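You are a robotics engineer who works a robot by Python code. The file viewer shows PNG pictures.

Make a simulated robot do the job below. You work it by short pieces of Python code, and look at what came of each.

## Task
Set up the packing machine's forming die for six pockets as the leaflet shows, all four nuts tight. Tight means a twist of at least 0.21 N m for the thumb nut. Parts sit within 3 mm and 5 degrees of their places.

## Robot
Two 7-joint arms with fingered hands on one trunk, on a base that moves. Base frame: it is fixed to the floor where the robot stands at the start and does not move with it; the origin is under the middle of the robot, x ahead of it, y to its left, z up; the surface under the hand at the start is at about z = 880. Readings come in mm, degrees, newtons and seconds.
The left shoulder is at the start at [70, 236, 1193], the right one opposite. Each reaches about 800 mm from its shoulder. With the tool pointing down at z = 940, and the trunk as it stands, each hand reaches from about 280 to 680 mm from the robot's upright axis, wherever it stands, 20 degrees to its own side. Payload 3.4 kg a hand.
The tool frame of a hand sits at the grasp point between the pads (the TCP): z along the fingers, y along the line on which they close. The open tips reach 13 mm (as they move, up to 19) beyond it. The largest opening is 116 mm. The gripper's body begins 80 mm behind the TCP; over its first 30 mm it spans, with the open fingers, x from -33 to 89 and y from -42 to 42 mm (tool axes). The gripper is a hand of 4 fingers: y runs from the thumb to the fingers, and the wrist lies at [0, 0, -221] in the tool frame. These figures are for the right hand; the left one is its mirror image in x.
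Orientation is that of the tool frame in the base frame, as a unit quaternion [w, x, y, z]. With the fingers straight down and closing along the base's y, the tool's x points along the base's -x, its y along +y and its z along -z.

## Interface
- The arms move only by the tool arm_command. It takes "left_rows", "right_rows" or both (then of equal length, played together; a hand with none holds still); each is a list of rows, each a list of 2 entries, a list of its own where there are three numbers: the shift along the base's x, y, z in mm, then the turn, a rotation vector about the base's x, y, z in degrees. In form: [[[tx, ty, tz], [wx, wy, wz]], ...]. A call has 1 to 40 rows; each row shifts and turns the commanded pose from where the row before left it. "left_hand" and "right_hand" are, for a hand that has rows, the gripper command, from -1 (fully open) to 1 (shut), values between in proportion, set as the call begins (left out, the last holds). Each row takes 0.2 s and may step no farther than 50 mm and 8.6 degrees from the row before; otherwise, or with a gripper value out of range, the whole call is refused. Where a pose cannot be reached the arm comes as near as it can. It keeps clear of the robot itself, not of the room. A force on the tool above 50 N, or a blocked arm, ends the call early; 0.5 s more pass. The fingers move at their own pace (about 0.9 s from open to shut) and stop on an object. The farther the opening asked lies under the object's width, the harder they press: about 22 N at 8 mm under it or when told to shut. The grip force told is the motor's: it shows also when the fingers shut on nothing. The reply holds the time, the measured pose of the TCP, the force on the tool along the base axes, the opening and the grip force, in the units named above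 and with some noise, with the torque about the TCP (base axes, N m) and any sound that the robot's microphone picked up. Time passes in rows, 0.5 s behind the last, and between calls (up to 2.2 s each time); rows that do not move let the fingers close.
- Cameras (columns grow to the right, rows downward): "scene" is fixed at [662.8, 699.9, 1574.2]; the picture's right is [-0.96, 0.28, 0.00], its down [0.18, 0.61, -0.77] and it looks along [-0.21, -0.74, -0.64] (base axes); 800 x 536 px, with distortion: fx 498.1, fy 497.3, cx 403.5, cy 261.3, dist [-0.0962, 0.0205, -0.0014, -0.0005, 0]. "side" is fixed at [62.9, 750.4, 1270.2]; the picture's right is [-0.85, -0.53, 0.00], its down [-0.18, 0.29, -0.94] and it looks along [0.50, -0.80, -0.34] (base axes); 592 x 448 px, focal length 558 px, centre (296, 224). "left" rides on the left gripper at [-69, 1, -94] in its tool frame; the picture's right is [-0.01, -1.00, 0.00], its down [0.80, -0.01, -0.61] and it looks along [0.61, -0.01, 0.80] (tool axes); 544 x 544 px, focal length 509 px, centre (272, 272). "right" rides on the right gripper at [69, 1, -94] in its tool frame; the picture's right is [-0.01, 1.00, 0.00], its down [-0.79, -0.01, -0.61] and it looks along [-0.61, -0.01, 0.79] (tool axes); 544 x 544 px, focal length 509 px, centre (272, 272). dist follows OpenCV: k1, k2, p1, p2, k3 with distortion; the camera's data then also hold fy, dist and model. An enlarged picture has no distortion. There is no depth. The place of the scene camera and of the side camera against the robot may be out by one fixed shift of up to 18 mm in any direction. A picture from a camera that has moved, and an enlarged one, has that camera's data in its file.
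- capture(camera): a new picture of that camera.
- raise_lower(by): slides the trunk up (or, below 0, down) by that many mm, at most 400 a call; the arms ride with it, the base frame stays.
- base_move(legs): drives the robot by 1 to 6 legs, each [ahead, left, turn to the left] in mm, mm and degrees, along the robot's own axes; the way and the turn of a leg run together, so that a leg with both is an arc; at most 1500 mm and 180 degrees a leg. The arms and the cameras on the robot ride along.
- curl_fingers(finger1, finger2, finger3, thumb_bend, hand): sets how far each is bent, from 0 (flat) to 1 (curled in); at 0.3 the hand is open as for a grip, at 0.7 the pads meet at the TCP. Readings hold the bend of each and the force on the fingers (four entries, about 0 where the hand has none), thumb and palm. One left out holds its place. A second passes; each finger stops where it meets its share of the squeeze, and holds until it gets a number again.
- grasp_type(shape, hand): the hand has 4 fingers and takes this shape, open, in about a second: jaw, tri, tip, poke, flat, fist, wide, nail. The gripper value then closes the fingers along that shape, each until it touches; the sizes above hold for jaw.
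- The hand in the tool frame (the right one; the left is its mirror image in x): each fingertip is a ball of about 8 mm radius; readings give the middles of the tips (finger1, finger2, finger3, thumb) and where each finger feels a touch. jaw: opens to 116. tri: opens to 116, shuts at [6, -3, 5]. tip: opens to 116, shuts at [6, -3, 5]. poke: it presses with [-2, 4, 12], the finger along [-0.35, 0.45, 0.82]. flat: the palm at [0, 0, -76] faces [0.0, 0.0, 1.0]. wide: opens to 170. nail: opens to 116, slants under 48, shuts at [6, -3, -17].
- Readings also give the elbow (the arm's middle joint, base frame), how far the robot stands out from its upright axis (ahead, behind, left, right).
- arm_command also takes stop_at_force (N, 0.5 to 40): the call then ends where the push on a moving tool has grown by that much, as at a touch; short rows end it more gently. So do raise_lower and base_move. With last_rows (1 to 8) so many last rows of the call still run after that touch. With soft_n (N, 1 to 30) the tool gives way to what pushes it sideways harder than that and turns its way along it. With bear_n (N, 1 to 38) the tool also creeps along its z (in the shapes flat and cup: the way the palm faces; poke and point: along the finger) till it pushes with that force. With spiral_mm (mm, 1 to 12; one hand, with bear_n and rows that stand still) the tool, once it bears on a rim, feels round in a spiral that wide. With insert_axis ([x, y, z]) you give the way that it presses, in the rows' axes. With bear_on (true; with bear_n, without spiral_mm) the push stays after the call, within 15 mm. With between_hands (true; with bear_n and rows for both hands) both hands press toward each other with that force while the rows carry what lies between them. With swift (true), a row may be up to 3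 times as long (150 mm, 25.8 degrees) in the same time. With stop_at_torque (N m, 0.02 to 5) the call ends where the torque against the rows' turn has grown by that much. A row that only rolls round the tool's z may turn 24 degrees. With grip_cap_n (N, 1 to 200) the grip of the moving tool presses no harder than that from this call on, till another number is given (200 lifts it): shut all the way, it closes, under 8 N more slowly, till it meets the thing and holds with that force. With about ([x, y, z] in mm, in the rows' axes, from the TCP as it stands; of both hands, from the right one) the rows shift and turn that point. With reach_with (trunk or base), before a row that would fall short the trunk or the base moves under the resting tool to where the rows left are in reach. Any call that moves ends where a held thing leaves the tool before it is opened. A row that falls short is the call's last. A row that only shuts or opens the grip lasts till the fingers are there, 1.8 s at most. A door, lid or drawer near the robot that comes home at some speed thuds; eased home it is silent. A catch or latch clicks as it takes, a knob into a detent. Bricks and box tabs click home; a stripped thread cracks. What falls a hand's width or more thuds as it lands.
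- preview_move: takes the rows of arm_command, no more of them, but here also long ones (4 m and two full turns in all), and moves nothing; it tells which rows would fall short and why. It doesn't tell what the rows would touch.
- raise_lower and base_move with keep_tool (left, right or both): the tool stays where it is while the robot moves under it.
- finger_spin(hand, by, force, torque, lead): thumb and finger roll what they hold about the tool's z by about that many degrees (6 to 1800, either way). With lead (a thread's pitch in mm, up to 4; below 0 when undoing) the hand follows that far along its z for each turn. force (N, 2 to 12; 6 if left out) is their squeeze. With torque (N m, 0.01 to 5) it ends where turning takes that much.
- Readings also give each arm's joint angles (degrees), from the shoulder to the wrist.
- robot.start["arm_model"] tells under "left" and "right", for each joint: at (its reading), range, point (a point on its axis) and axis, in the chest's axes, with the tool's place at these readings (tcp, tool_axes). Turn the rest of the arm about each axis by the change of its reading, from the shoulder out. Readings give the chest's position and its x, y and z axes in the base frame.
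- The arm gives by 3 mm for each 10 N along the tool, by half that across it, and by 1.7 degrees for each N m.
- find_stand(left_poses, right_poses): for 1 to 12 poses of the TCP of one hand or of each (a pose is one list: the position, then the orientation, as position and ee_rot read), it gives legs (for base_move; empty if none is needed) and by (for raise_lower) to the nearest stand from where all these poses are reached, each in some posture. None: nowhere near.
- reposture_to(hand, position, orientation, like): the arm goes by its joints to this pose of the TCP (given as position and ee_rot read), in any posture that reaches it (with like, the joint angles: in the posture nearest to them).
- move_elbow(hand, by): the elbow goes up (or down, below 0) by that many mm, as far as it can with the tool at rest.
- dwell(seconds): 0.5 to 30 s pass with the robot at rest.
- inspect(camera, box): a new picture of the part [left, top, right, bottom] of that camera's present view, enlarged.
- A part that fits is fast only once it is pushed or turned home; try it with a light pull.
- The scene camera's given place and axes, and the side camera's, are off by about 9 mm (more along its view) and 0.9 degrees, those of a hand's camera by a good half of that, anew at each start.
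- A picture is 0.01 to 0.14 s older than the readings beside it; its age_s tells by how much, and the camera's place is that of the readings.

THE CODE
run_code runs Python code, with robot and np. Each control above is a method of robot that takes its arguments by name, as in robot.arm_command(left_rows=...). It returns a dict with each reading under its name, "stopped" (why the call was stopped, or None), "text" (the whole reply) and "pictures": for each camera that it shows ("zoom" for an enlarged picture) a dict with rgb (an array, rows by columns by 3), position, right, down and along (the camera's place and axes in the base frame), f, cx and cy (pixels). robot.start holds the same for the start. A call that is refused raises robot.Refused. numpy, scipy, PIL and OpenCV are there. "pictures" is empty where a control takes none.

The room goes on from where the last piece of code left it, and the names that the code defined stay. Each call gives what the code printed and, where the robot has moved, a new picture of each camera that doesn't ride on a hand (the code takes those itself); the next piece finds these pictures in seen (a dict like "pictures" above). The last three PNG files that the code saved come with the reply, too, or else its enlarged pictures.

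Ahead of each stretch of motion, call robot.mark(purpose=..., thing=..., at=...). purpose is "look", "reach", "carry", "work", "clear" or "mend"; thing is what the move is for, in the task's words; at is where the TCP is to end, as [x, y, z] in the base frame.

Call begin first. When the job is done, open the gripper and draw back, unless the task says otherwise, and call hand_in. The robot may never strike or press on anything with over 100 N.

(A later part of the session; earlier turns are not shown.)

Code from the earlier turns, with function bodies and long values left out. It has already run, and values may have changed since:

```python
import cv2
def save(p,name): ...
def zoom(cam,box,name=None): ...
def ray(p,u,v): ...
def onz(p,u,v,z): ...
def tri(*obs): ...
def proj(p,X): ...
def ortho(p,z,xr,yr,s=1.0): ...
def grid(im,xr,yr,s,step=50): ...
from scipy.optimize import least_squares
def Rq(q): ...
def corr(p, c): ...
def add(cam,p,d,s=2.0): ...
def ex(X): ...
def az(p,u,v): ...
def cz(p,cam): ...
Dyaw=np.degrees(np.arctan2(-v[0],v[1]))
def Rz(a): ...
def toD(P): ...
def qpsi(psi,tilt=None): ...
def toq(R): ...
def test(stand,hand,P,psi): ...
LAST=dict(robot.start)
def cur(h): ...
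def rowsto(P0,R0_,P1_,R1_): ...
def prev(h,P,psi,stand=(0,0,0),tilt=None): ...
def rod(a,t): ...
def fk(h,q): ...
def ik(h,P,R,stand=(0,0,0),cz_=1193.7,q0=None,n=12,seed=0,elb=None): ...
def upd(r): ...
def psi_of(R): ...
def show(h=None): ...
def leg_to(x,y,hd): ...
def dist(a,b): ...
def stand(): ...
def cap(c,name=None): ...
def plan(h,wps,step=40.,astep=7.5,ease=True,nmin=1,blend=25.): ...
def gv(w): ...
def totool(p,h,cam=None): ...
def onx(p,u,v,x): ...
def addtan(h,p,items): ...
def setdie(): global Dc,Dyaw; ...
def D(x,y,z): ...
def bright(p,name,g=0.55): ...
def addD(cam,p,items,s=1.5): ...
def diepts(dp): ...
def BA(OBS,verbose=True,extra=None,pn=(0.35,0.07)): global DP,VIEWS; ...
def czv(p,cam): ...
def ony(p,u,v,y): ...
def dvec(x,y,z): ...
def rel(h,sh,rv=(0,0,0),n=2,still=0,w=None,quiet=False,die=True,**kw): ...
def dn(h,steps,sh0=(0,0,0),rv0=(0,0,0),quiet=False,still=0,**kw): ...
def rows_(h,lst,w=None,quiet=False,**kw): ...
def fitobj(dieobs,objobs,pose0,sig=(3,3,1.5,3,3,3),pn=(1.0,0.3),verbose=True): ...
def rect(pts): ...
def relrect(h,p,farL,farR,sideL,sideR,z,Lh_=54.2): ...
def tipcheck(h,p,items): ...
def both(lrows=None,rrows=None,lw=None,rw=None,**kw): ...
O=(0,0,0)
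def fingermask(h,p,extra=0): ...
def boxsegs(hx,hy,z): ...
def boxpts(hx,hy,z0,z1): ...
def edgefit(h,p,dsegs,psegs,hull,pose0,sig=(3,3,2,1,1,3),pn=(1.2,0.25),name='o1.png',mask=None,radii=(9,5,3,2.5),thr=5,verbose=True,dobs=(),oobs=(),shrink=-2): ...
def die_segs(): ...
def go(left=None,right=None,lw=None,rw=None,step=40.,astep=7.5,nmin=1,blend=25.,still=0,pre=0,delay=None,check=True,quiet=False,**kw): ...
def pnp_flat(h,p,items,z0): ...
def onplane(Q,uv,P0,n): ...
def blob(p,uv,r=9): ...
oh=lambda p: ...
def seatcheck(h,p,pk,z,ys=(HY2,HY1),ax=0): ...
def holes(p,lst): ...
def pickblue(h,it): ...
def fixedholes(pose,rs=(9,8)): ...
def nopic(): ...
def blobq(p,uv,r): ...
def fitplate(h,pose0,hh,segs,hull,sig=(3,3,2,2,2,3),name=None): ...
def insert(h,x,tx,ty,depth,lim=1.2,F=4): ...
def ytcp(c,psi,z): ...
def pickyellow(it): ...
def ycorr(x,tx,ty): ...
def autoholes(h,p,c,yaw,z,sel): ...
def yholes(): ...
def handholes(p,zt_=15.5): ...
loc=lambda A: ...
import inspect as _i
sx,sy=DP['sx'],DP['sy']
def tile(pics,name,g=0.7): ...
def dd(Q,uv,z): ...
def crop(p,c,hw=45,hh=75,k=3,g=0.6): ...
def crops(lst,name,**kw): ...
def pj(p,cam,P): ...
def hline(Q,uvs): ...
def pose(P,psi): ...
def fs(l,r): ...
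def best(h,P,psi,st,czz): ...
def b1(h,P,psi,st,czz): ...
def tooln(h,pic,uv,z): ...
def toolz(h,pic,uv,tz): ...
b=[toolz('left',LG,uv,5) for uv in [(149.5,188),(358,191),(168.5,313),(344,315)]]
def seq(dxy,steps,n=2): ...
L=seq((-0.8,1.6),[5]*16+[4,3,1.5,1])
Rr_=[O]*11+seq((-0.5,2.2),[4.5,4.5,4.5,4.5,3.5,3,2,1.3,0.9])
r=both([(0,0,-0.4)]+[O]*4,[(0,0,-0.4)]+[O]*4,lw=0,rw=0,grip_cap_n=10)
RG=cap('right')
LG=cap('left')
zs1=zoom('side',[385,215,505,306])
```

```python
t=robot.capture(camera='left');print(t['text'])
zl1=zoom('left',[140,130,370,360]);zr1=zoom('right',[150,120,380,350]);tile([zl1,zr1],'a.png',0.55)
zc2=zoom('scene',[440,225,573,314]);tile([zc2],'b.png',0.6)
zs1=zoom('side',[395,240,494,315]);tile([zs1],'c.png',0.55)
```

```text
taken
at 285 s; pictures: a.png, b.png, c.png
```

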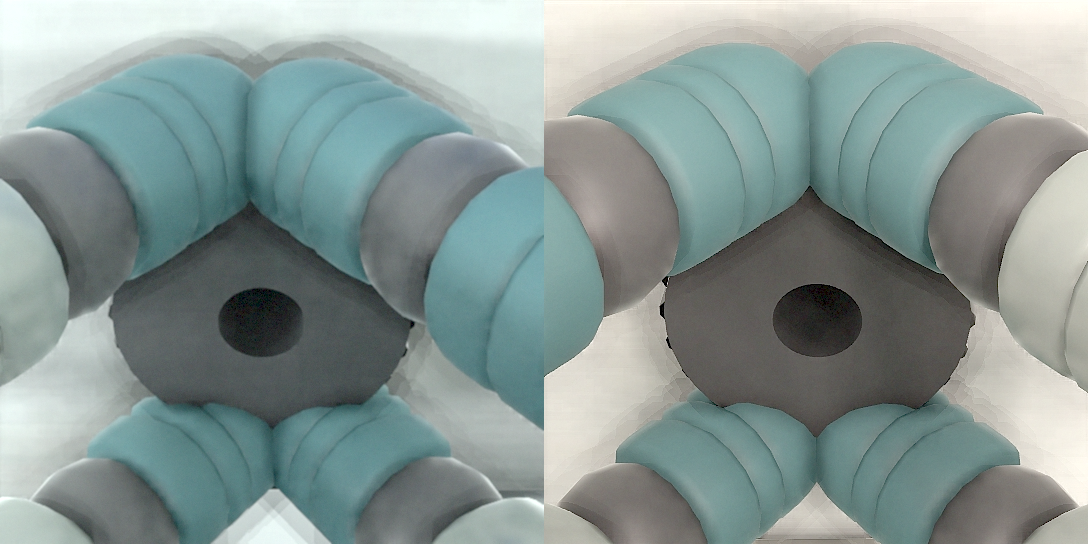

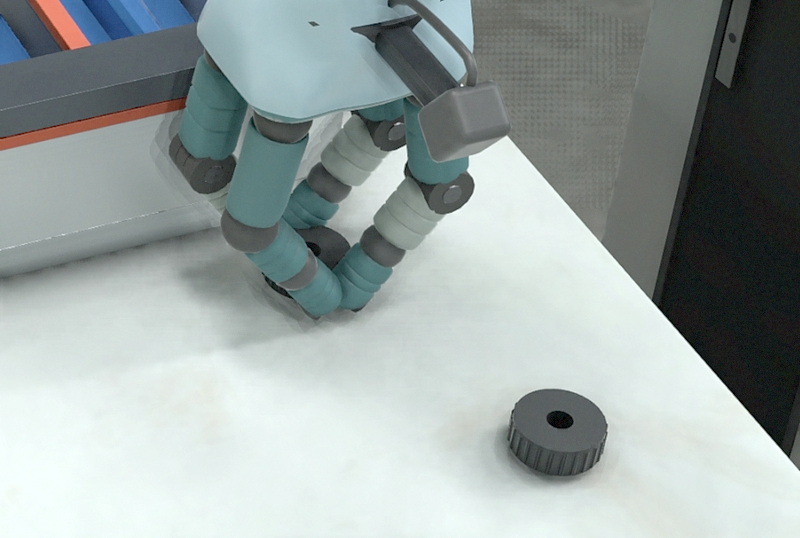

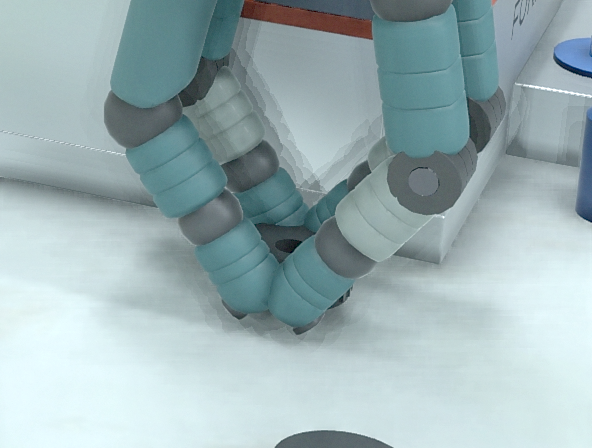

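```python
print(r['text'])
print(robot.start['text'][:0],[k for k in robot.start.keys()])
```

```text
clock: 285.4
left_position: [286.2, -1.7, 897.0]
left_ee_rot: [-0.003, 0.727, -0.686, 0.001]
left_contact_force: [0.0, 0.2, -0.5]
left_mean force: [-0.29, -0.05, 0.15]
left_wrist_torque: [-0.01, 0.05, 0.0]
left_width: 0.0
left_gripper_force: 10.0
left_shape: tri
left_bend: [0.7, 0.71, 0.71, 0.7]
left_finger forces: [0.1, 0.0, 0.1, 0.0, 0.0, 0.1]
left_fingertips: [[-18.8, 8.1, 4.9], [19.0, 5.3, 2.6], [19.5, -4.4, 5.5], [-18.8, -2.9, 3.6]]
left_joint angles: [78.7, 52.3, -110.0, 121.5, -112.6, 69.6, 68.0]
left_elbow: [136.8, 238.2, 1235.0]
right_position: [592.3, -588.5, 895.6]
right_ee_rot: [-0.001, -0.031, 1.0, 0.003]
right_contact_force: [-0.2, -0.3, 0.0]
right_mean force: [0.46, 0.13, 0.17]
right_wrist_torque: [0.0, -0.01, -0.02]
right_width: 3.7
right_gripper_force: 7.5
right_shape: jaw
right_bend: [0.71, 0.71, 0.71, 0.74]
right_finger forces: [10.5, 3.8, 8.0, 0.2, 0.1, 0.1]
right_fingertips: [[18.7, 5.8, 4.4], [-19.1, 6.9, 2.3], [-18.4, -7.4, 3.6], [18.5, -6.9, 2.9]]
right_touch: [[15.0, 1.6, 4.2], [-15.3, 3.2, 3.4], [-14.2, -3.8, 3.9], -]
right_joint angles: [59.7, 43.9, -60.2, 43.1, 70.0, -79.4, -88.2]
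right_elbow: [293.2, -589.6, 1184.0]
left joints allow a turn about the tool's z of: [240.0, -110.0]
right joints allow a turn about the tool's z of: [260.0, -80.0]
trunk travel left (down, up): [-784.0, 156.0]
robot x, y, heading: [-38.5, -234.5, 10.2]
stands out: [597.0, 263.0, 504.0, 512.0]
chest position: [-34.1, -233.7, 1280.4]
chest axes: [[0.9849, 0.1731, -0.0028], [-0.1731, 0.9849, 0.0006], [0.0029, -0.0001, 1.0]]
 ['stopped', 'text', 'clock', 'left_position', 'left_ee_rot', 'left_contact_force', 'left_wrist_torque', 'left_width', 'left_gripper_force', 'left_shape', 'left_bend', 'left_finger forces', 'left_fingertips', 'left_joint angles', 'left_elbow', 'right_position', 'right_ee_rot', 'right_contact_force', 'right_wrist_torque', 'right_width', 'right_gripper_force', 'right_shape', 'right_bend', 'right_finger forces', 'right_fingertips', 'right_joint angles', 'right_elbow', 'trunk travel left (down, up)', 'robot x, y, heading', 'stands out', 'chest position', 'chest axes', 'pictures', 'arm_model']
at 285 s; pictures: none, as the robot has not moved
```

```python
Qs=cz(zs1,'side');Qc=cz(zc2,'scene')
for a,b in [((238,318),(316,319)),((299,334),(357,311))]:
    print(tri((Qs,*a),(Qc,*b)))
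print('nut hole',tri((Qs,290,246),(Qc,313,249)))
print('nutB',tri((Qs,345,455),(Qc,560,420)), onz(Qc,560,420,893.9))
P,R=cur('left');print([(P+R@np.array(t)).round(1) for t in LAST['left_fingertips']])
```

```text
(array([289.9,  19.6, 882.7]), [0.1, 0.1])
(array([274.4,  19.5, 882.3]), [0.0, 0.0])
nut hole (array([284. ,  -0.3, 896.3]), [0.4, 0.4])
nutB (array([239.8,  99.6, 895.6]), [1.0, 1.0]) [239.6  99.2 893.9]
[array([277.1,  16.6, 892.1]), array([282. , -21. , 894.3]), array([291.8, -20.9, 891.5]), array([288. ,  17.2, 893.5])]
at 285 s; pictures: none, as the robot has not moved
```

```python
r=both([(0,0,-0.9),(0,0,-0.7),O,O],[(0,0,-0.2),O,O,O],lw=0,rw=0,grip_cap_n=16,stop_at_force=4)
print([l for l in r['text'].split('\n') if 'touch' in l or 'mean' in l])
zl1=zoom('left',[140,130,370,360]);zr1=zoom('right',[150,120,380,350]);tile([zl1,zr1],'a.png',0.55)
```

```text
left [286.5  -1.3 893.6] psi 93.32 tiltxy [0.32, 0.17] F [0.3, 0.8, 0.0] T [0.06, -0.01, -0.01] w 0.0 g 12.6 q [78.0, 52.0, -110.0, 121.0, -113.0, 70.0, 68.0]
t 286.9 stopped None base [-38.5, -234.5, 10.2] chest [-34.1, -233.8, 1280.4]
  tips [[-19.8, 6.7, 4.9], [18.6, 2.6, 2.7], [19.5, -2.8, 4.1], [-19.8, -0.2, 2.3]] ff [0.0, 9.5, 6.0, 0.0, 0.1, 0.0]
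right [ 592.5 -587.6  895.5] psi 3.55 tiltxy [-0.01, 0.34] F [-0.5, 0.3, -0.3] T [0.01, -0.04, 0.05] w 0.7 g 11.2 q [60.0, 44.0, -60.0, 42.0, 70.0, -79.0, -89.0]
t 286.9 stopped None base [-38.5, -234.5, 10.2] chest [-34.1, -233.8, 1280.4]
  tips [[19.2, 2.9, 2.8], [-19.4, 3.6, 1.8], [-19.4, -5.7, 2.6], [19.4, -3.1, 2.5]] ff [16.0, 7.5, 15.5, 0.0, 7.0, 0.0]
['left_mean force: [0.08, 0.04, 0.53]', 'left_touch: [-, [13.2, 1.5, 2.2], [13.6, -0.4, 3.7], -]', 'right_mean force: [-0.05, -0.1, 0.04]', 'right_touch: [[14.7, 0.8, 3.1], [-13.4, 1.7, 2.5], [-13.6, -3.9, 3.5], [13.7, -1.9, 1.8]]']
at 287 s; pictures: scene, side, a.png
```

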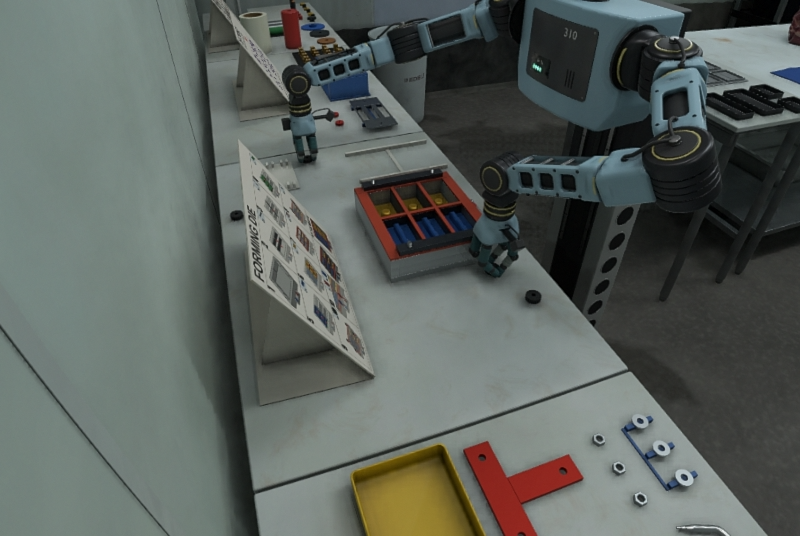

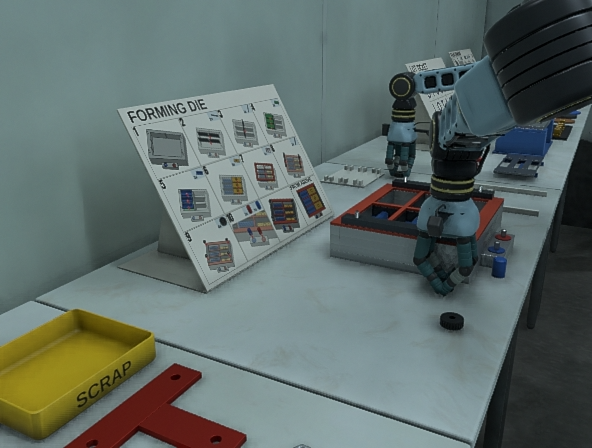

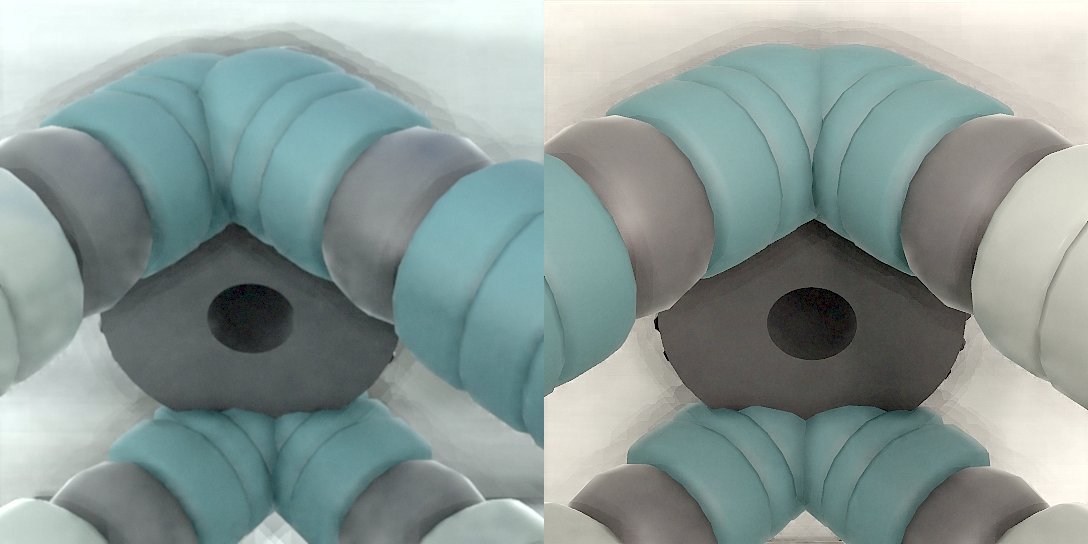

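```python
robot.mark(purpose='carry',thing='thumb nut',at=D(-sx,sy,980).tolist())
r=both([(0,0,4),(0,0,10),(0,0,14)],[(0,0,4),(0,0,10),(0,0,14)])
print([l for l in r['text'].split('\n') if 'touch' in l or 'mean' in l])
zl1=zoom('left',[140,130,370,360]);zr1=zoom('right',[150,120,380,350]);tile([zl1,zr1],'a.png',0.55)
zs1=zoom('side',[395,225,494,300]);zs2=zoom('side',[355,125,454,200]);tile([zs1,zs2],'c.png',0.55)
```

```text
left [286.8  -1.2 921.9] psi 93.24 tiltxy [0.24, 0.09] F [-0.4, -0.1, -0.9] T [0.02, 0.0, 0.01] w 0.0 g 15.0 q [81.0, 54.0, -108.0, 124.0, -110.0, 73.0, 68.0]
t 288.1 stopped None base [-38.5, -234.5, 10.2] chest [-34.3, -233.8, 1280.4]
  tips [[-19.8, 6.7, 4.9], [18.6, 2.6, 2.7], [20.1, -4.0, 5.5], [-19.9, 1.3, 1.5]] ff [0.0, 0.0, 0.0, 0.0, 0.0, 0.0]
right [ 591.5 -588.1  923. ] psi 3.55 tiltxy [-0.01, 0.23] F [0.0, -0.7, -1.0] T [0.01, 0.01, -0.04] w 0.6 g 11.0 q [61.0, 47.0, -59.0, 48.0, 70.0, -83.0, -86.0]
t 288.1 stopped None base [-38.5, -234.5, 10.2] chest [-34.3, -233.8, 1280.4]
  tips [[19.2, 2.9, 2.8], [-19.4, 3.6, 1.8], [-18.4, -5.1, 3.0], [19.4, -3.1, 2.5]] ff [16.3, 7.5, 16.0, 0.0, 7.3, 0.0]
['right_touch: [[14.9, 0.6, 2.9], [-13.5, 2.2, 2.7], [-14.1, -3.8, 3.0], [14.2, -1.3, 2.3]]']
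at 288 s; pictures: scene, side, a.png, c.png
```

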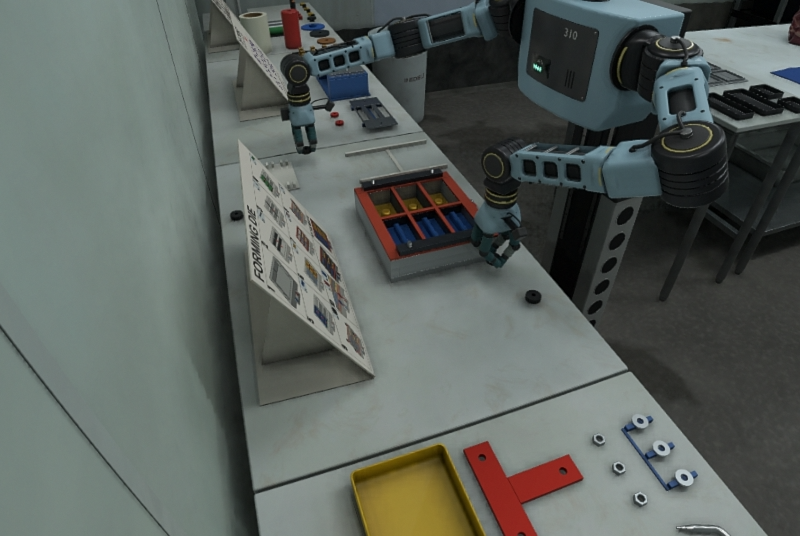

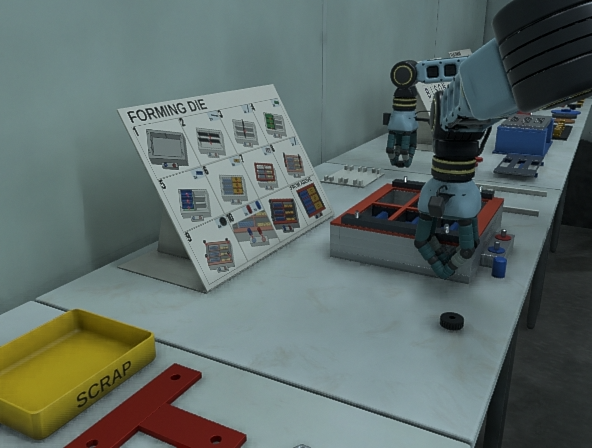

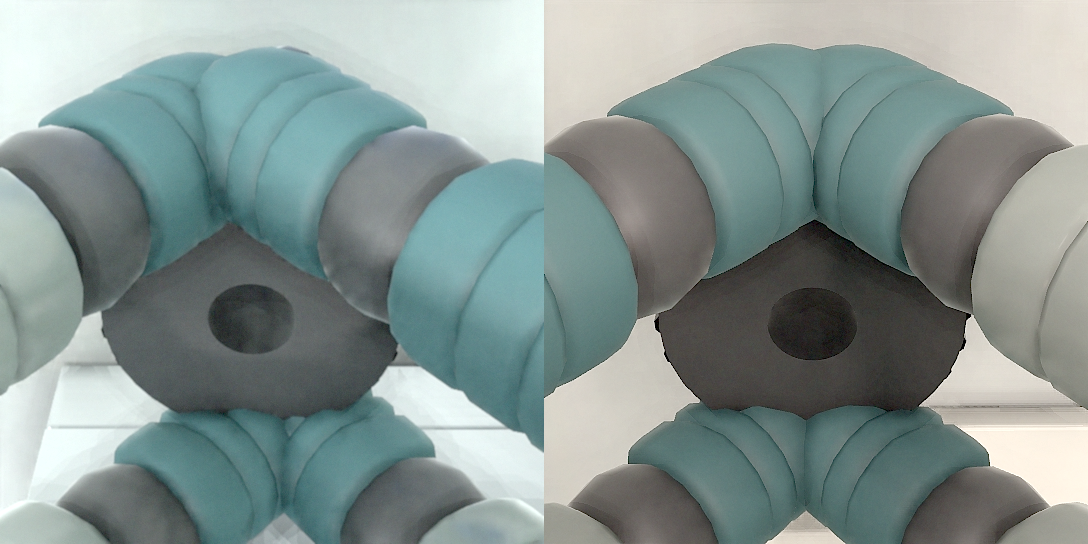

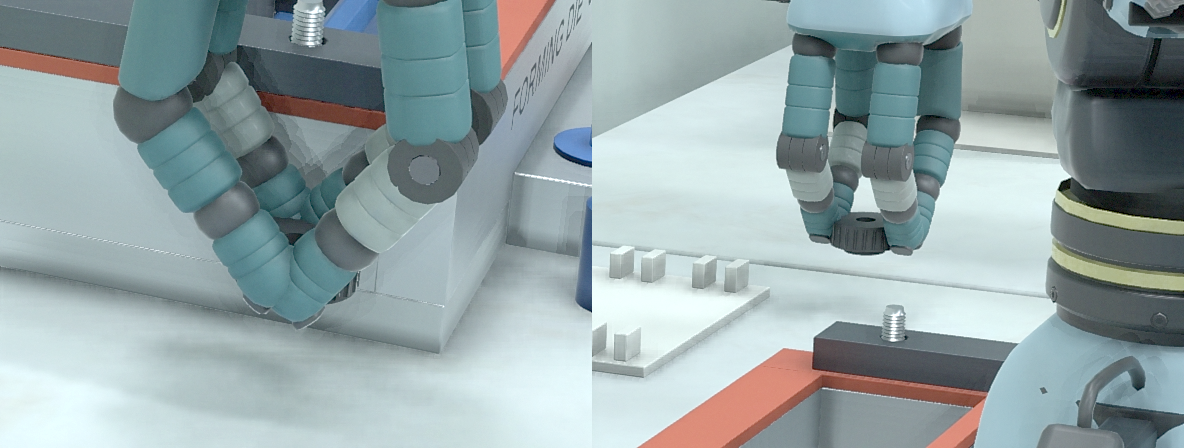

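```python
Pl,Rl=cur('left');Pr,Rr=cur('right')
r=go(left=[([Pl[0],Pl[1],995],qpsi(93.5)),(D(-80,150,1010),qpsi(135)),(D(-sx,sy,1007),qpsi(170))],
     right=[([575,-560,975],qpsi(20)),(D(sx+15,-sy-45,1012),qpsi(100)),(D(sx,-sy,1009),qpsi(130))],step=30,astep=8)
print([l for l in r['text'].split('\n') if 'allow' in l])
LG=cap('left');RG=cap('right');tile([LG,RG],'a.png',0.6)
zs1=zoom('side',[380,130,510,250]);zc2=zoom('scene',[345,120,525,250]);tile([zs1],'b.png');tile([zc2],'c.png')
```

```text
left [ 300.3  -51.3 1007.5] psi 170.24 tiltxy [0.09, -0.24] F [-0.4, 0.0, 0.0] T [0.0, 0.02, 0.02] w 0.0 g 16.2 q [87.0, 46.0, -96.0, 126.0, -97.0, 84.0, 150.0]
t 292.8 stopped None base [-38.5, -234.5, 10.2] chest [-33.1, -232.3, 1276.2]
right [ 468.6 -297.1 1010.2] psi 129.95 tiltxy [-0.26, 0.25] F [0.5, 0.5, 0.7] T [0.01, -0.01, 0.02] w 0.0 g 11.4 q [66.0, 38.0, -68.0, 97.0, 72.0, -99.0, -155.0]
t 292.8 stopped None base [-38.5, -234.5, 10.2] chest [-33.1, -232.3, 1276.2]
["left joints allow a turn about the tool's z of: [320.0, -20.0]", "right joints allow a turn about the tool's z of: [330.0, -10.0]"]
at 293 s; pictures: scene, side, a.png, b.png, c.png
```

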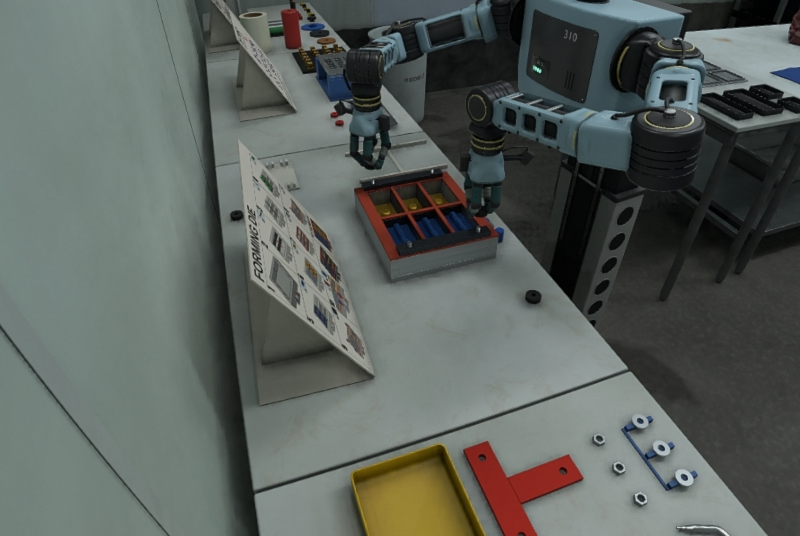

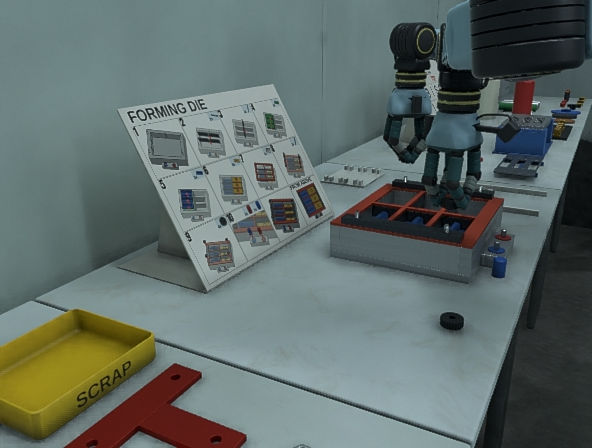

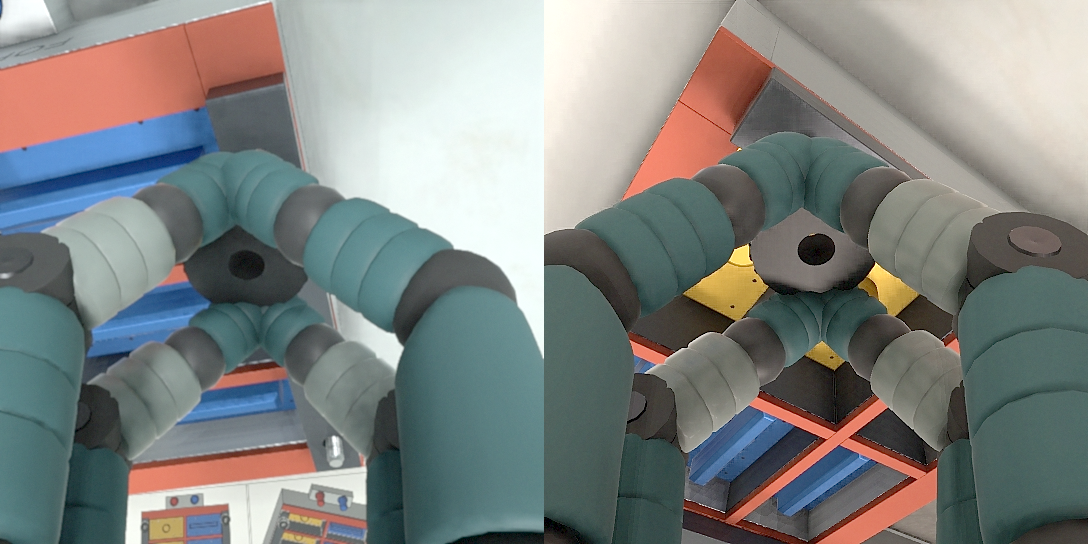

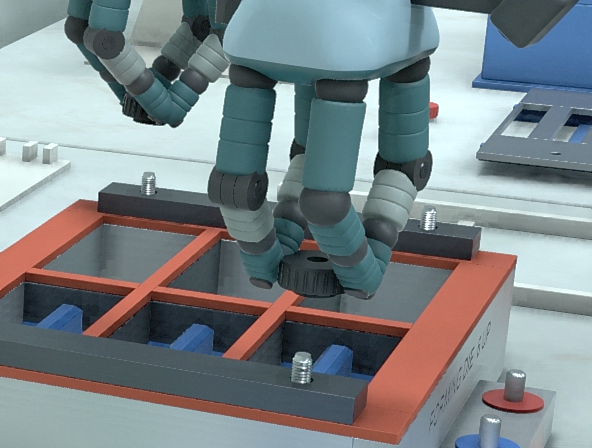

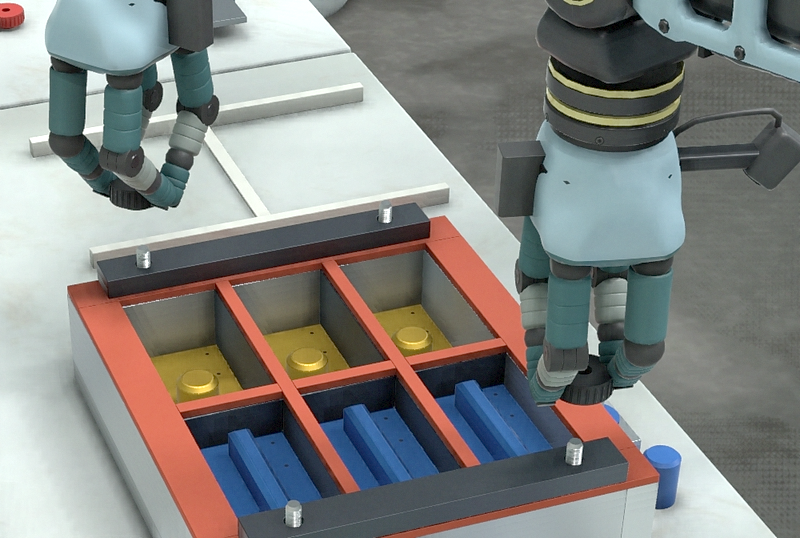

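```python
print([l for l in r['text'].split('\n') if 'touch' in l or 'finger' in l or 'bend' in l])
zl1=zoom('left',[140,130,370,360]);zr1=zoom('right',[150,120,380,350]);tile([zl1,zr1],'a.png',0.55)
zs1=zoom('side',[360,125,459,200]);zs2=zoom('side',[400,170,499,245]);tile([zs1,zs2],'b.png',0.5)
zc1=zoom('scene',[310,120,443,209]);zc2=zoom('scene',[420,170,553,259])
crops([(zc1,pj(zc1,'scene',D(sx,-sy,990))),(zc2,pj(zc2,'scene',D(-sx,sy,990)))],'c.png',hw=90,hh=95,g=0.5)
```

```text
['left_bend: [0.7, 0.73, 0.72, 0.72]', 'left_finger forces: [0.0, 0.0, 0.0, 0.1, 0.0, 0.0]', 'left_fingertips: [[-19.8, 6.7, 4.9], [18.6, 2.6, 2.7], [20.1, -4.0, 5.5], [-19.9, 1.3, 1.5]]', 'right_bend: [0.72, 0.71, 0.74, 0.71]', 'right_finger forces: [11.8, 8.8, 12.9, 0.1, 11.5, 0.0]', 'right_fingertips: [[19.3, 3.0, 4.2], [-18.4, 5.6, 3.9], [-18.7, -0.2, 1.6], [19.7, -4.1, 3.0]]', 'right_touch: [[14.8, 1.3, 4.7], [-14.4, 3.6, 3.5], [-12.0, 1.0, 3.4], [15.8, -1.1, 4.2]]']
[(285, 213), (262, 192)]
at 293 s; pictures: a.png, b.png, c.png
```

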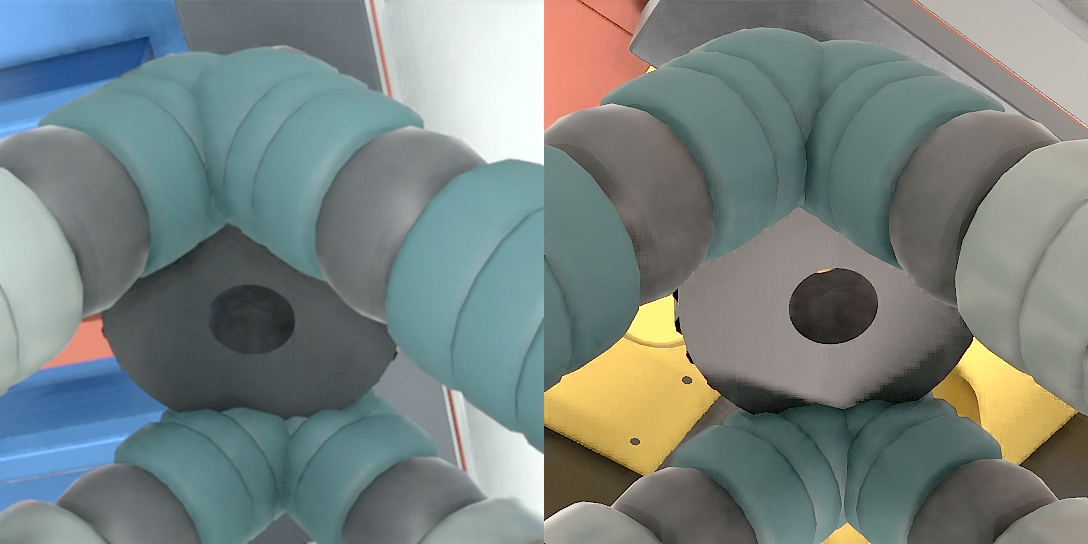

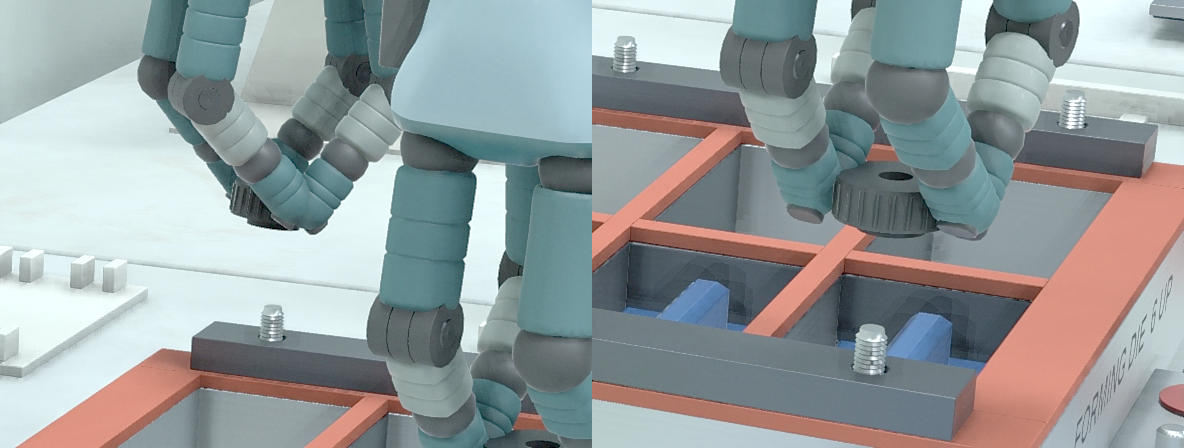

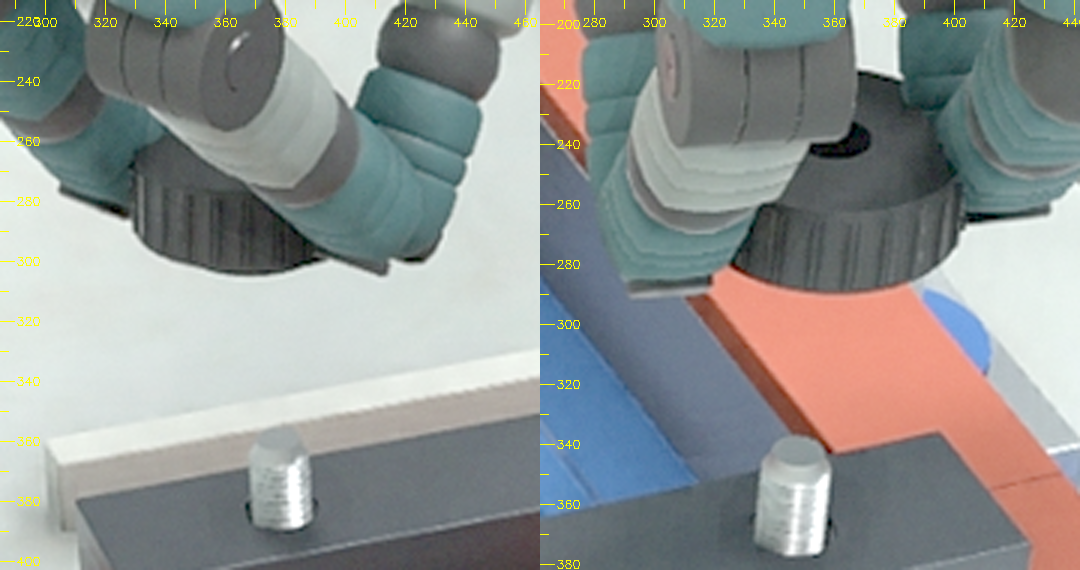

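```python
def holecontour(p,c,r0,n=72):
    im=np.asarray(p['rgb']).astype(float).mean(2);im=cv2.GaussianBlur(im,(0,0),1.2)
    from scipy.ndimage import map_coordinates as mc
    pts=[];c=np.array(c,float)
    for a in np.arange(n)*2*np.pi/n:
        d=np.array([np.cos(a),np.sin(a)*0.83]);s=np.arange(r0*0.8,r0*1.2,0.25);G=c+s[:,None]*d
        pr=mc(im,[G[:,1]-.5,G[:,0]-.5],order=1);g=pr[8:]-pr[:-8];j=np.argmax(g);pts.append(c+s[4+j]*d)
    return np.array(pts)
def nutfit(h,p,c,r0,rh=None,ztool=None):
    pts=holecontour(p,c,r0);Q=cz(p,h);P,R=cur(h)
    rays=np.array([R.T@ray(Q,*uv)[1] for uv in pts]);o=R.T@(Q['position']-P)
    def res(x):
        n=np.array([x[3],x[4],1.]);n/=np.linalg.norm(n);cc=np.array([x[0],x[1],x[2] if rh else ztool])
        t=((cc-o)@n)/(rays@n);X_=o+rays*t[:,None]
        return (np.linalg.norm(X_-cc,axis=1)-(rh if rh else x[2]))
    s=least_squares(res,[0,0,0 if rh else 4.2,0,0],loss='soft_l1',f_scale=0.03)
    print(h,'centre/r',s.x[:3].round(2).tolist(),'axis tilt (tool x,y) deg',np.degrees(np.arctan(s.x[3:5])).round(1).tolist(),'rms',np.median(np.abs(s.fun)).round(3))
    return s.x
zl2=zoom('left',[200,219,291,310]);zr2=zoom('right',[226,204,317,295]);tile([zl2,zr2],'a.png',0.5)
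k=544/91
nutfit('left',zl2,((246.2-200)*k,(264.8-219)*k),18.2*k,ztool=0.3)
nutfit('right',zr2,((272.3-226)*k,(249.4-204)*k),18.8*k,ztool=1.8)
```

```text
left centre/r [-1.35, 2.51, 4.42] axis tilt (tool x,y) deg [-0.7, -1.1] rms 0.007
right centre/r [4.14, 1.82, 4.35] axis tilt (tool x,y) deg [-2.5, -6.8] rms 0.006
at 293 s; pictures: a.png
```

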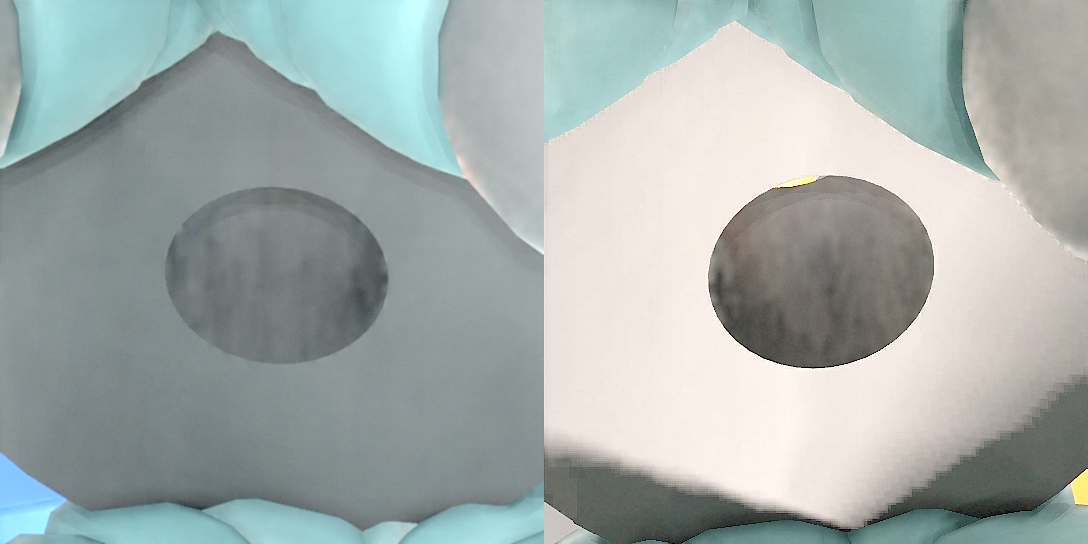

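```python
for h,ps in (('left',(LG,zl1,zl2)),('right',(RG,zr1,zr2))):
    P,R=cur(h)
    for p in ps:
        print(h,(R.T@(np.array(p['position'])-P)).round(2),(R.T@np.array(p['along'])).round(4).tolist(),(R.T@np.array(p['right'])).round(4).tolist(),p['f'],p['cx'],p['cy'])
```

```text
left [-69.2   0.9 -94.3] [0.6066, -0.0039, 0.795] [-0.0082, -1.0, 0.0013] 509.2 272.0 272.0
left [-69.2   0.9 -94.3] [0.6066, -0.0039, 0.795] [-0.0082, -1.0, 0.0013] 1204.5 312.2 335.9
left [-69.2   0.9 -94.3] [0.6066, -0.0039, 0.795] [-0.0082, -1.0, 0.0013] 3044.2 430.4 316.8
right [ 71.1   0.6 -94.3] [-0.6063, -0.0056, 0.7952] [-0.0103, 0.9999, -0.0008] 509.2 272.0 272.0
right [ 71.1   0.6 -94.3] [-0.6063, -0.0056, 0.7952] [-0.0103, 0.9999, -0.0008] 1204.5 288.6 359.5
right [ 71.1   0.6 -94.3] [-0.6063, -0.0056, 0.7952] [-0.0103, 0.9999, -0.0008] 3044.2 275.0 406.5
at 293 s; pictures: none, as the robot has not moved
```

```python
def nutworld(h,p,c,r0,rh=4.4):
    pts=holecontour(p,c,r0);Q=cz(p,h)
    rays=np.array([ray(Q,*uv)[1] for uv in pts]);o=Q['position'];P,R=cur(h)
    def res(x):
        n=np.array([x[3],x[4],1.]);n/=np.linalg.norm(n);cc=x[:3]
        t=((cc-o)@n)/(rays@n);X_=o+rays*t[:,None]
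        return (np.linalg.norm(X_-cc,axis=1)-rh)
    s=least_squares(res,[P[0],P[1],P[2],0,0],loss='soft_l1',f_scale=0.03,x_scale=[1,1,1,.01,.01])
    n=np.array([s.x[3],s.x[4],1.]);n/=np.linalg.norm(n)
    print(h,'top(die)',toD(s.x[:3]).round(1),'bottom',toD(s.x[:3]-13.4*n).round(1),'up-axis lean (die x,y) deg',np.degrees(np.arctan((Rz(-Dyaw)@n)[:2])).round(1),'TCP',toD(P).round(1))
    return s.x[:3],n
cl,nl=nutworld('left',zl2,((246.2-200)*k,(264.8-219)*k),18.2*k)
cr,nr=nutworld('right',zr2,((272.3-226)*k,(249.4-204)*k),18.8*k)
t=tri((cz(zs2,'side'),304,176),(cz(zc2,'scene'),359.3,238.3));print(toD(t[0]),t[1])
t=tri((cz(zs2,'side'),872-592,329),(cz(zc2,'scene'),262+(797-540)/3,192+449/3));print('stud',toD(t[0]),t[1])
QL=cz(LG,'left');QR=cz(RG,'right')
print('L: BL stud top',dd(QL,(337,456),966.3),'frame corner',dd(QL,(272,1),943.9),'bar corner',dd(QL,(206,99),955.3),dd(QL,(285,83),955.3))
print('R: frame corner',dd(QR,(721-544,28),943.9),'bar corners',dd(QR,(770-544,81),955.3),dd(QR,(732-544,137),955.3))
```

```text
left top(die) [ -78.5  125.9 1007.7] bottom [-78.5 126.2 994.3] up-axis lean (die x,y) deg [ 0.4 -1. ] TCP [ -76.2  128.  1007.5]
right top(die) [  77.3 -131.5 1007.3] bottom [  78.1 -130.   994.1] up-axis lean (die x,y) deg [-3.8 -6.2] TCP [  76.7 -127.7 1010.2]
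[ -77.   125.1 1008. ] [0.2, 0.2]
stud [-75.2 127.9 967.1] [0.1, 0.1]
L: BL stud top [69.7, 130.1, 966.3] frame corner [-121.1, 141.4, 943.9] bar corner [-102.2, 117.5, 955.3] [-101.7, 140.9, 955.3]
R: frame corner [119.2, -142.5, 943.9] bar corners [100.8, -141.6, 955.3] [101.2, -120.6, 955.3]
at 293 s; pictures: none, as the robot has not moved
```

```python
def drows(sh,rv,wts):
    wts=np.array(wts,float)/sum(wts);return [tuple(dvec(*sh)*w)+tuple(dvec(*rv)*w) for w in wts]
r=both(drows((1.4,2.4,-24),(-0.8,-0.3,0),[3,4,3,1.5]),drows((-0.9,1.1,-24),(-6.2,3.8,0),[3,4,3,1.5]))
def looknuts(A,B,z=972):
    global zsl,zsr,zcl,zcr
    out=[]
    for P in (A,B):
        s=pj(seen['side'],'side',P);c=pj(seen['scene'],'scene',P)
        a=zoom('side',[int(s[0])-49,int(s[1])-37,int(s[0])+50,int(s[1])+38]);b=zoom('scene',[int(c[0])-66,int(c[1])-44,int(c[0])+67,int(c[1])+45]);out+=[a,b]
    zsl,zcl,zsr,zcr=out
    crops([(zsl,pj(zsl,'side',A)),(zcl,pj(zcl,'scene',A))],'a.png',hw=80,hh=70,g=0.5)
    crops([(zsr,pj(zsr,'side',B)),(zcr,pj(zcr,'scene',B))],'b.png',hw=80,hh=70,g=0.5)
looknuts(D(-sx,sy,970),D(sx,-sy,970))
zl2=zoom('left',[200,219,291,310]);zr2=zoom('right',[226,204,317,295]);LG=cap('left');RG=cap('right');tile([LG,RG],'c.png',0.6)
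cl,nl=nutworld('left',zl2,((246.2-200)*k,(264.8-219)*k),18.2*k)
cr,nr=nutworld('right',zr2,((272.3-226)*k,(249.4-204)*k),18.8*k)
```

```text
left [303.2 -49.6 982.8] psi 170.24 tiltxy [0.27, -0.83] F [0.9, -0.4, -0.4] T [-0.02, 0.01, 0.04] w 0.0 g 15.6 q [87.0, 46.0, -100.0, 125.0, -99.0, 80.0, 150.0]
t 294.9 stopped None base [-38.5, -234.5, 10.2] chest [-34.4, -231.3, 1273.4]
  tips [[-19.8, 6.7, 4.9], [18.6, 2.6, 2.7], [20.1, -4.0, 5.5], [-19.9, 1.3, 1.5]] ff [0.1, 0.0, 0.0, 0.0, 0.0, 0.0]
right [ 467.3 -297.7  984.3] psi 129.79 tiltxy [-3.51, -6.44] F [-0.1, -0.7, -0.5] T [0.01, 0.0, -0.01] w 0.0 g 11.1 q [69.0, 32.0, -74.0, 90.0, 72.0, -102.0, -155.0]
t 294.9 stopped None base [-38.5, -234.5, 10.2] chest [-34.4, -231.3, 1273.4]
  tips [[19.7, 1.5, 4.3], [-19.1, 6.4, 3.2], [-20.0, 0.3, 1.2], [20.2, -4.4, 4.4]] ff [11.1, 0.0, 0.1, 0.0, 9.7, 0.1]
[(217, 152), (316, 199)]
[(215, 156), (321, 198)]
left top(die) [-75.6 127.2 982.2] bottom [-75.5 127.3 968.8] up-axis lean (die x,y) deg [-0.2 -0.5] TCP [-73.2 129.5 982.8]
right top(die) [  74.4 -131.8  983.1] bottom [  74.6 -131.7  969.7] up-axis lean (die x,y) deg [-0.9 -0.2] TCP [  75.4 -128.2  984.3]
at 295 s; pictures: scene, side, a.png, b.png, c.png
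```

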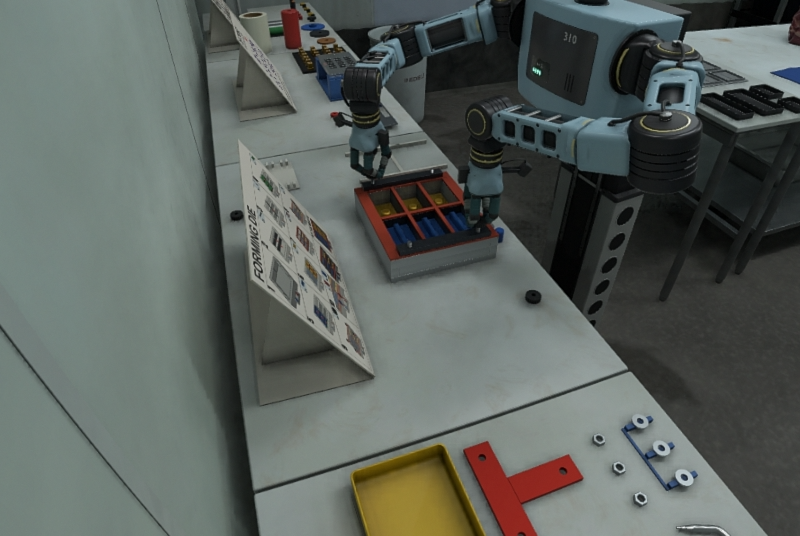

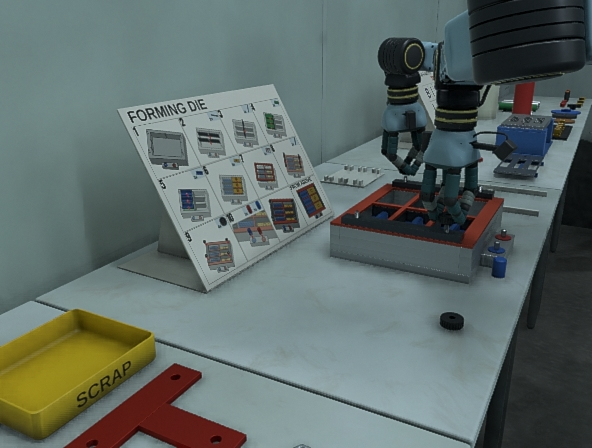

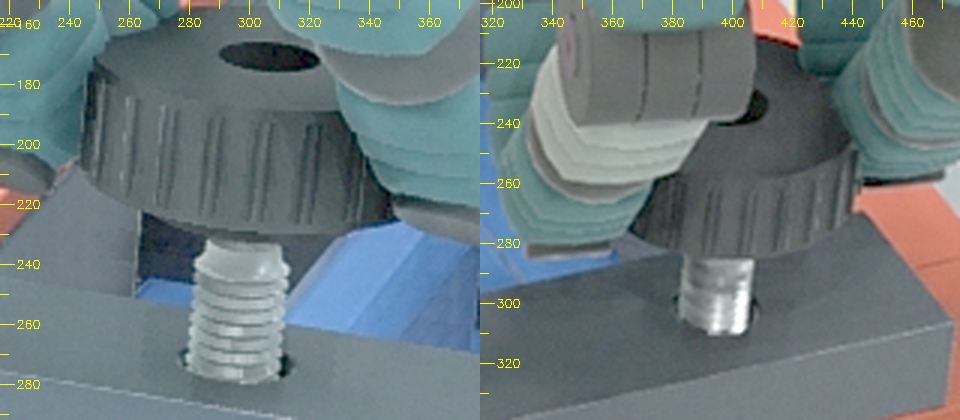

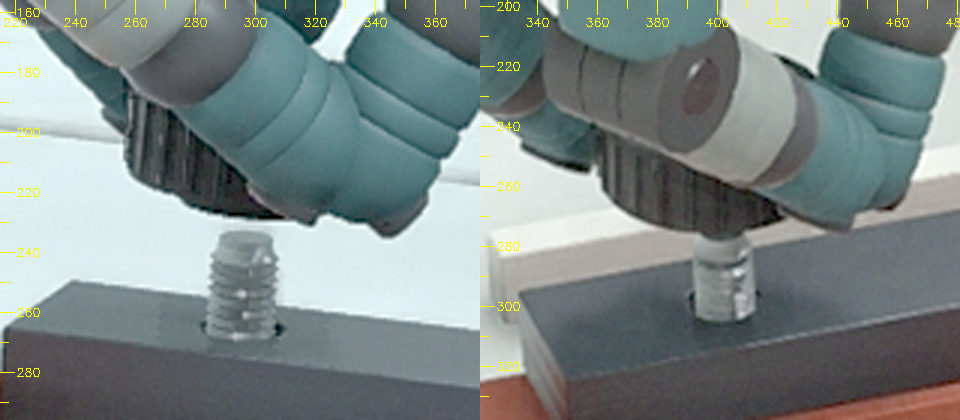

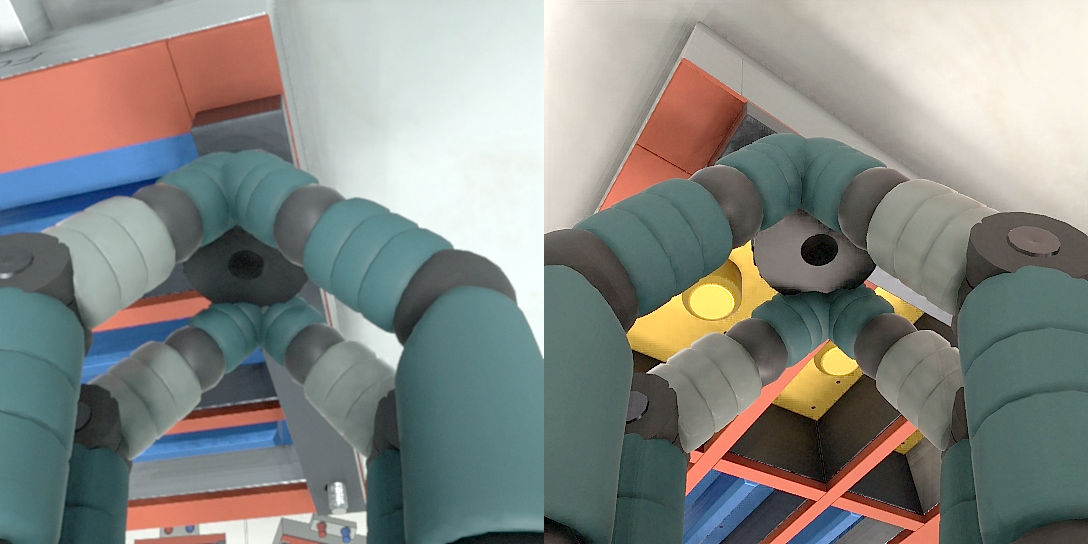

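```python
def rimfit(items,stud,studobs,Rb=None):
    # items: (cam,pic,origin,[crop pts],xoff); studobs: cam->(crop uv of stud axis at bar top)
    obs=[]
    for cam,p,o,pts,xo in items:
        Q=cz(p,cam);s=np.array(studobs[cam],float);s=np.array([o[0]+(s[0]-xo)/3,o[1]+s[1]/3]);b=proj(Q,np.array([D(stud[0],stud[1],955.3)]))[0]-s
        print(cam,'bias px',b.round(1))
        obs+=[(Q,(o[0]+(u-xo)/3+b[0],o[1]+v/3+b[1])) for u,v in pts]
    def res(x):
        r=[]
        for Q,uv in obs:
            a=np.radians(np.arange(0,360,1.));Rr=Rb or x[3]
            ring=proj(Q,np.array([D(x[0]+Rr*np.cos(t),x[1]+Rr*np.sin(t),x[2]) for t in a]))
            r.append(cv2.pointPolygonTest(ring.astype(np.float32),(float(uv[0]),float(uv[1])),True))
        return np.array(r+[(x[3]-14.5)*0.3])
    s=least_squares(res,[stud[0],stud[1],971,14.5],diff_step=None,x_scale=1,jac=lambda x:np.stack([(res(x+0.05*e)-res(x-0.05*e))/0.1 for e in np.eye(4)],1))
    print('offset',(s.x[:2]-stud).round(2),'z',s.x[2].round(1),'R',s.x[3].round(2),s.fun.round(1).tolist());return s.x
xl=rimfit([('side',zsl,(217,152),[(82,166),(100,187),(140,208),(200,224),(330,231)],0),('scene',zcl,(316,199),[(640,235),(670,249),(700,256),(760,257),(820,243),(850,220)],480)],np.array([-sx,sy]),{'side':(235,366),'scene':(715,315)})
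xr=rimfit([('side',zsr,(215,156),[(126,163),(135,181),(160,194),(190,203)],0),('scene',zcr,(321,198),[(597,187),(608,205),(630,218),(670,229),(710,232),(760,227)],480)],np.array([sx,-sy]),{'side':(241,329),'scene':(724.5,304)},Rb=xl[3])
QR=cz(RG,'right');print('R: frame corner',dd(QR,(683-544,59),943.9),'bar corners',dd(QR,(747-544,116),955.3),'hole',dd(QR,(819.5-544,249),983))
```

```text
side bias px [-2.1  1.4]
scene bias px [-1.8 -0.4]
offset [-0.7 -2.7] z 972.5 R 15.62 [-0.5, -0.5, -0.8, -0.7, 0.4, 1.1, 0.5, 0.4, 0.7, -0.1, -0.2, 0.3]
side bias px [-1.9  2.3]
scene bias px [0.7 1.7]
offset [-0.5 -3.9] z 972.9 R 14.5 [-0.8, -0.2, -0.7, -1.2, 0.5, 0.1, 0.4, 0.7, 0.7, 0.2, 0.0]
R: frame corner [118.5, -142.2, 943.9] bar corners [99.8, -141.8, 955.3] hole [74.6, -132.0, 983.0]
at 295 s; pictures: none, as the robot has not moved
```

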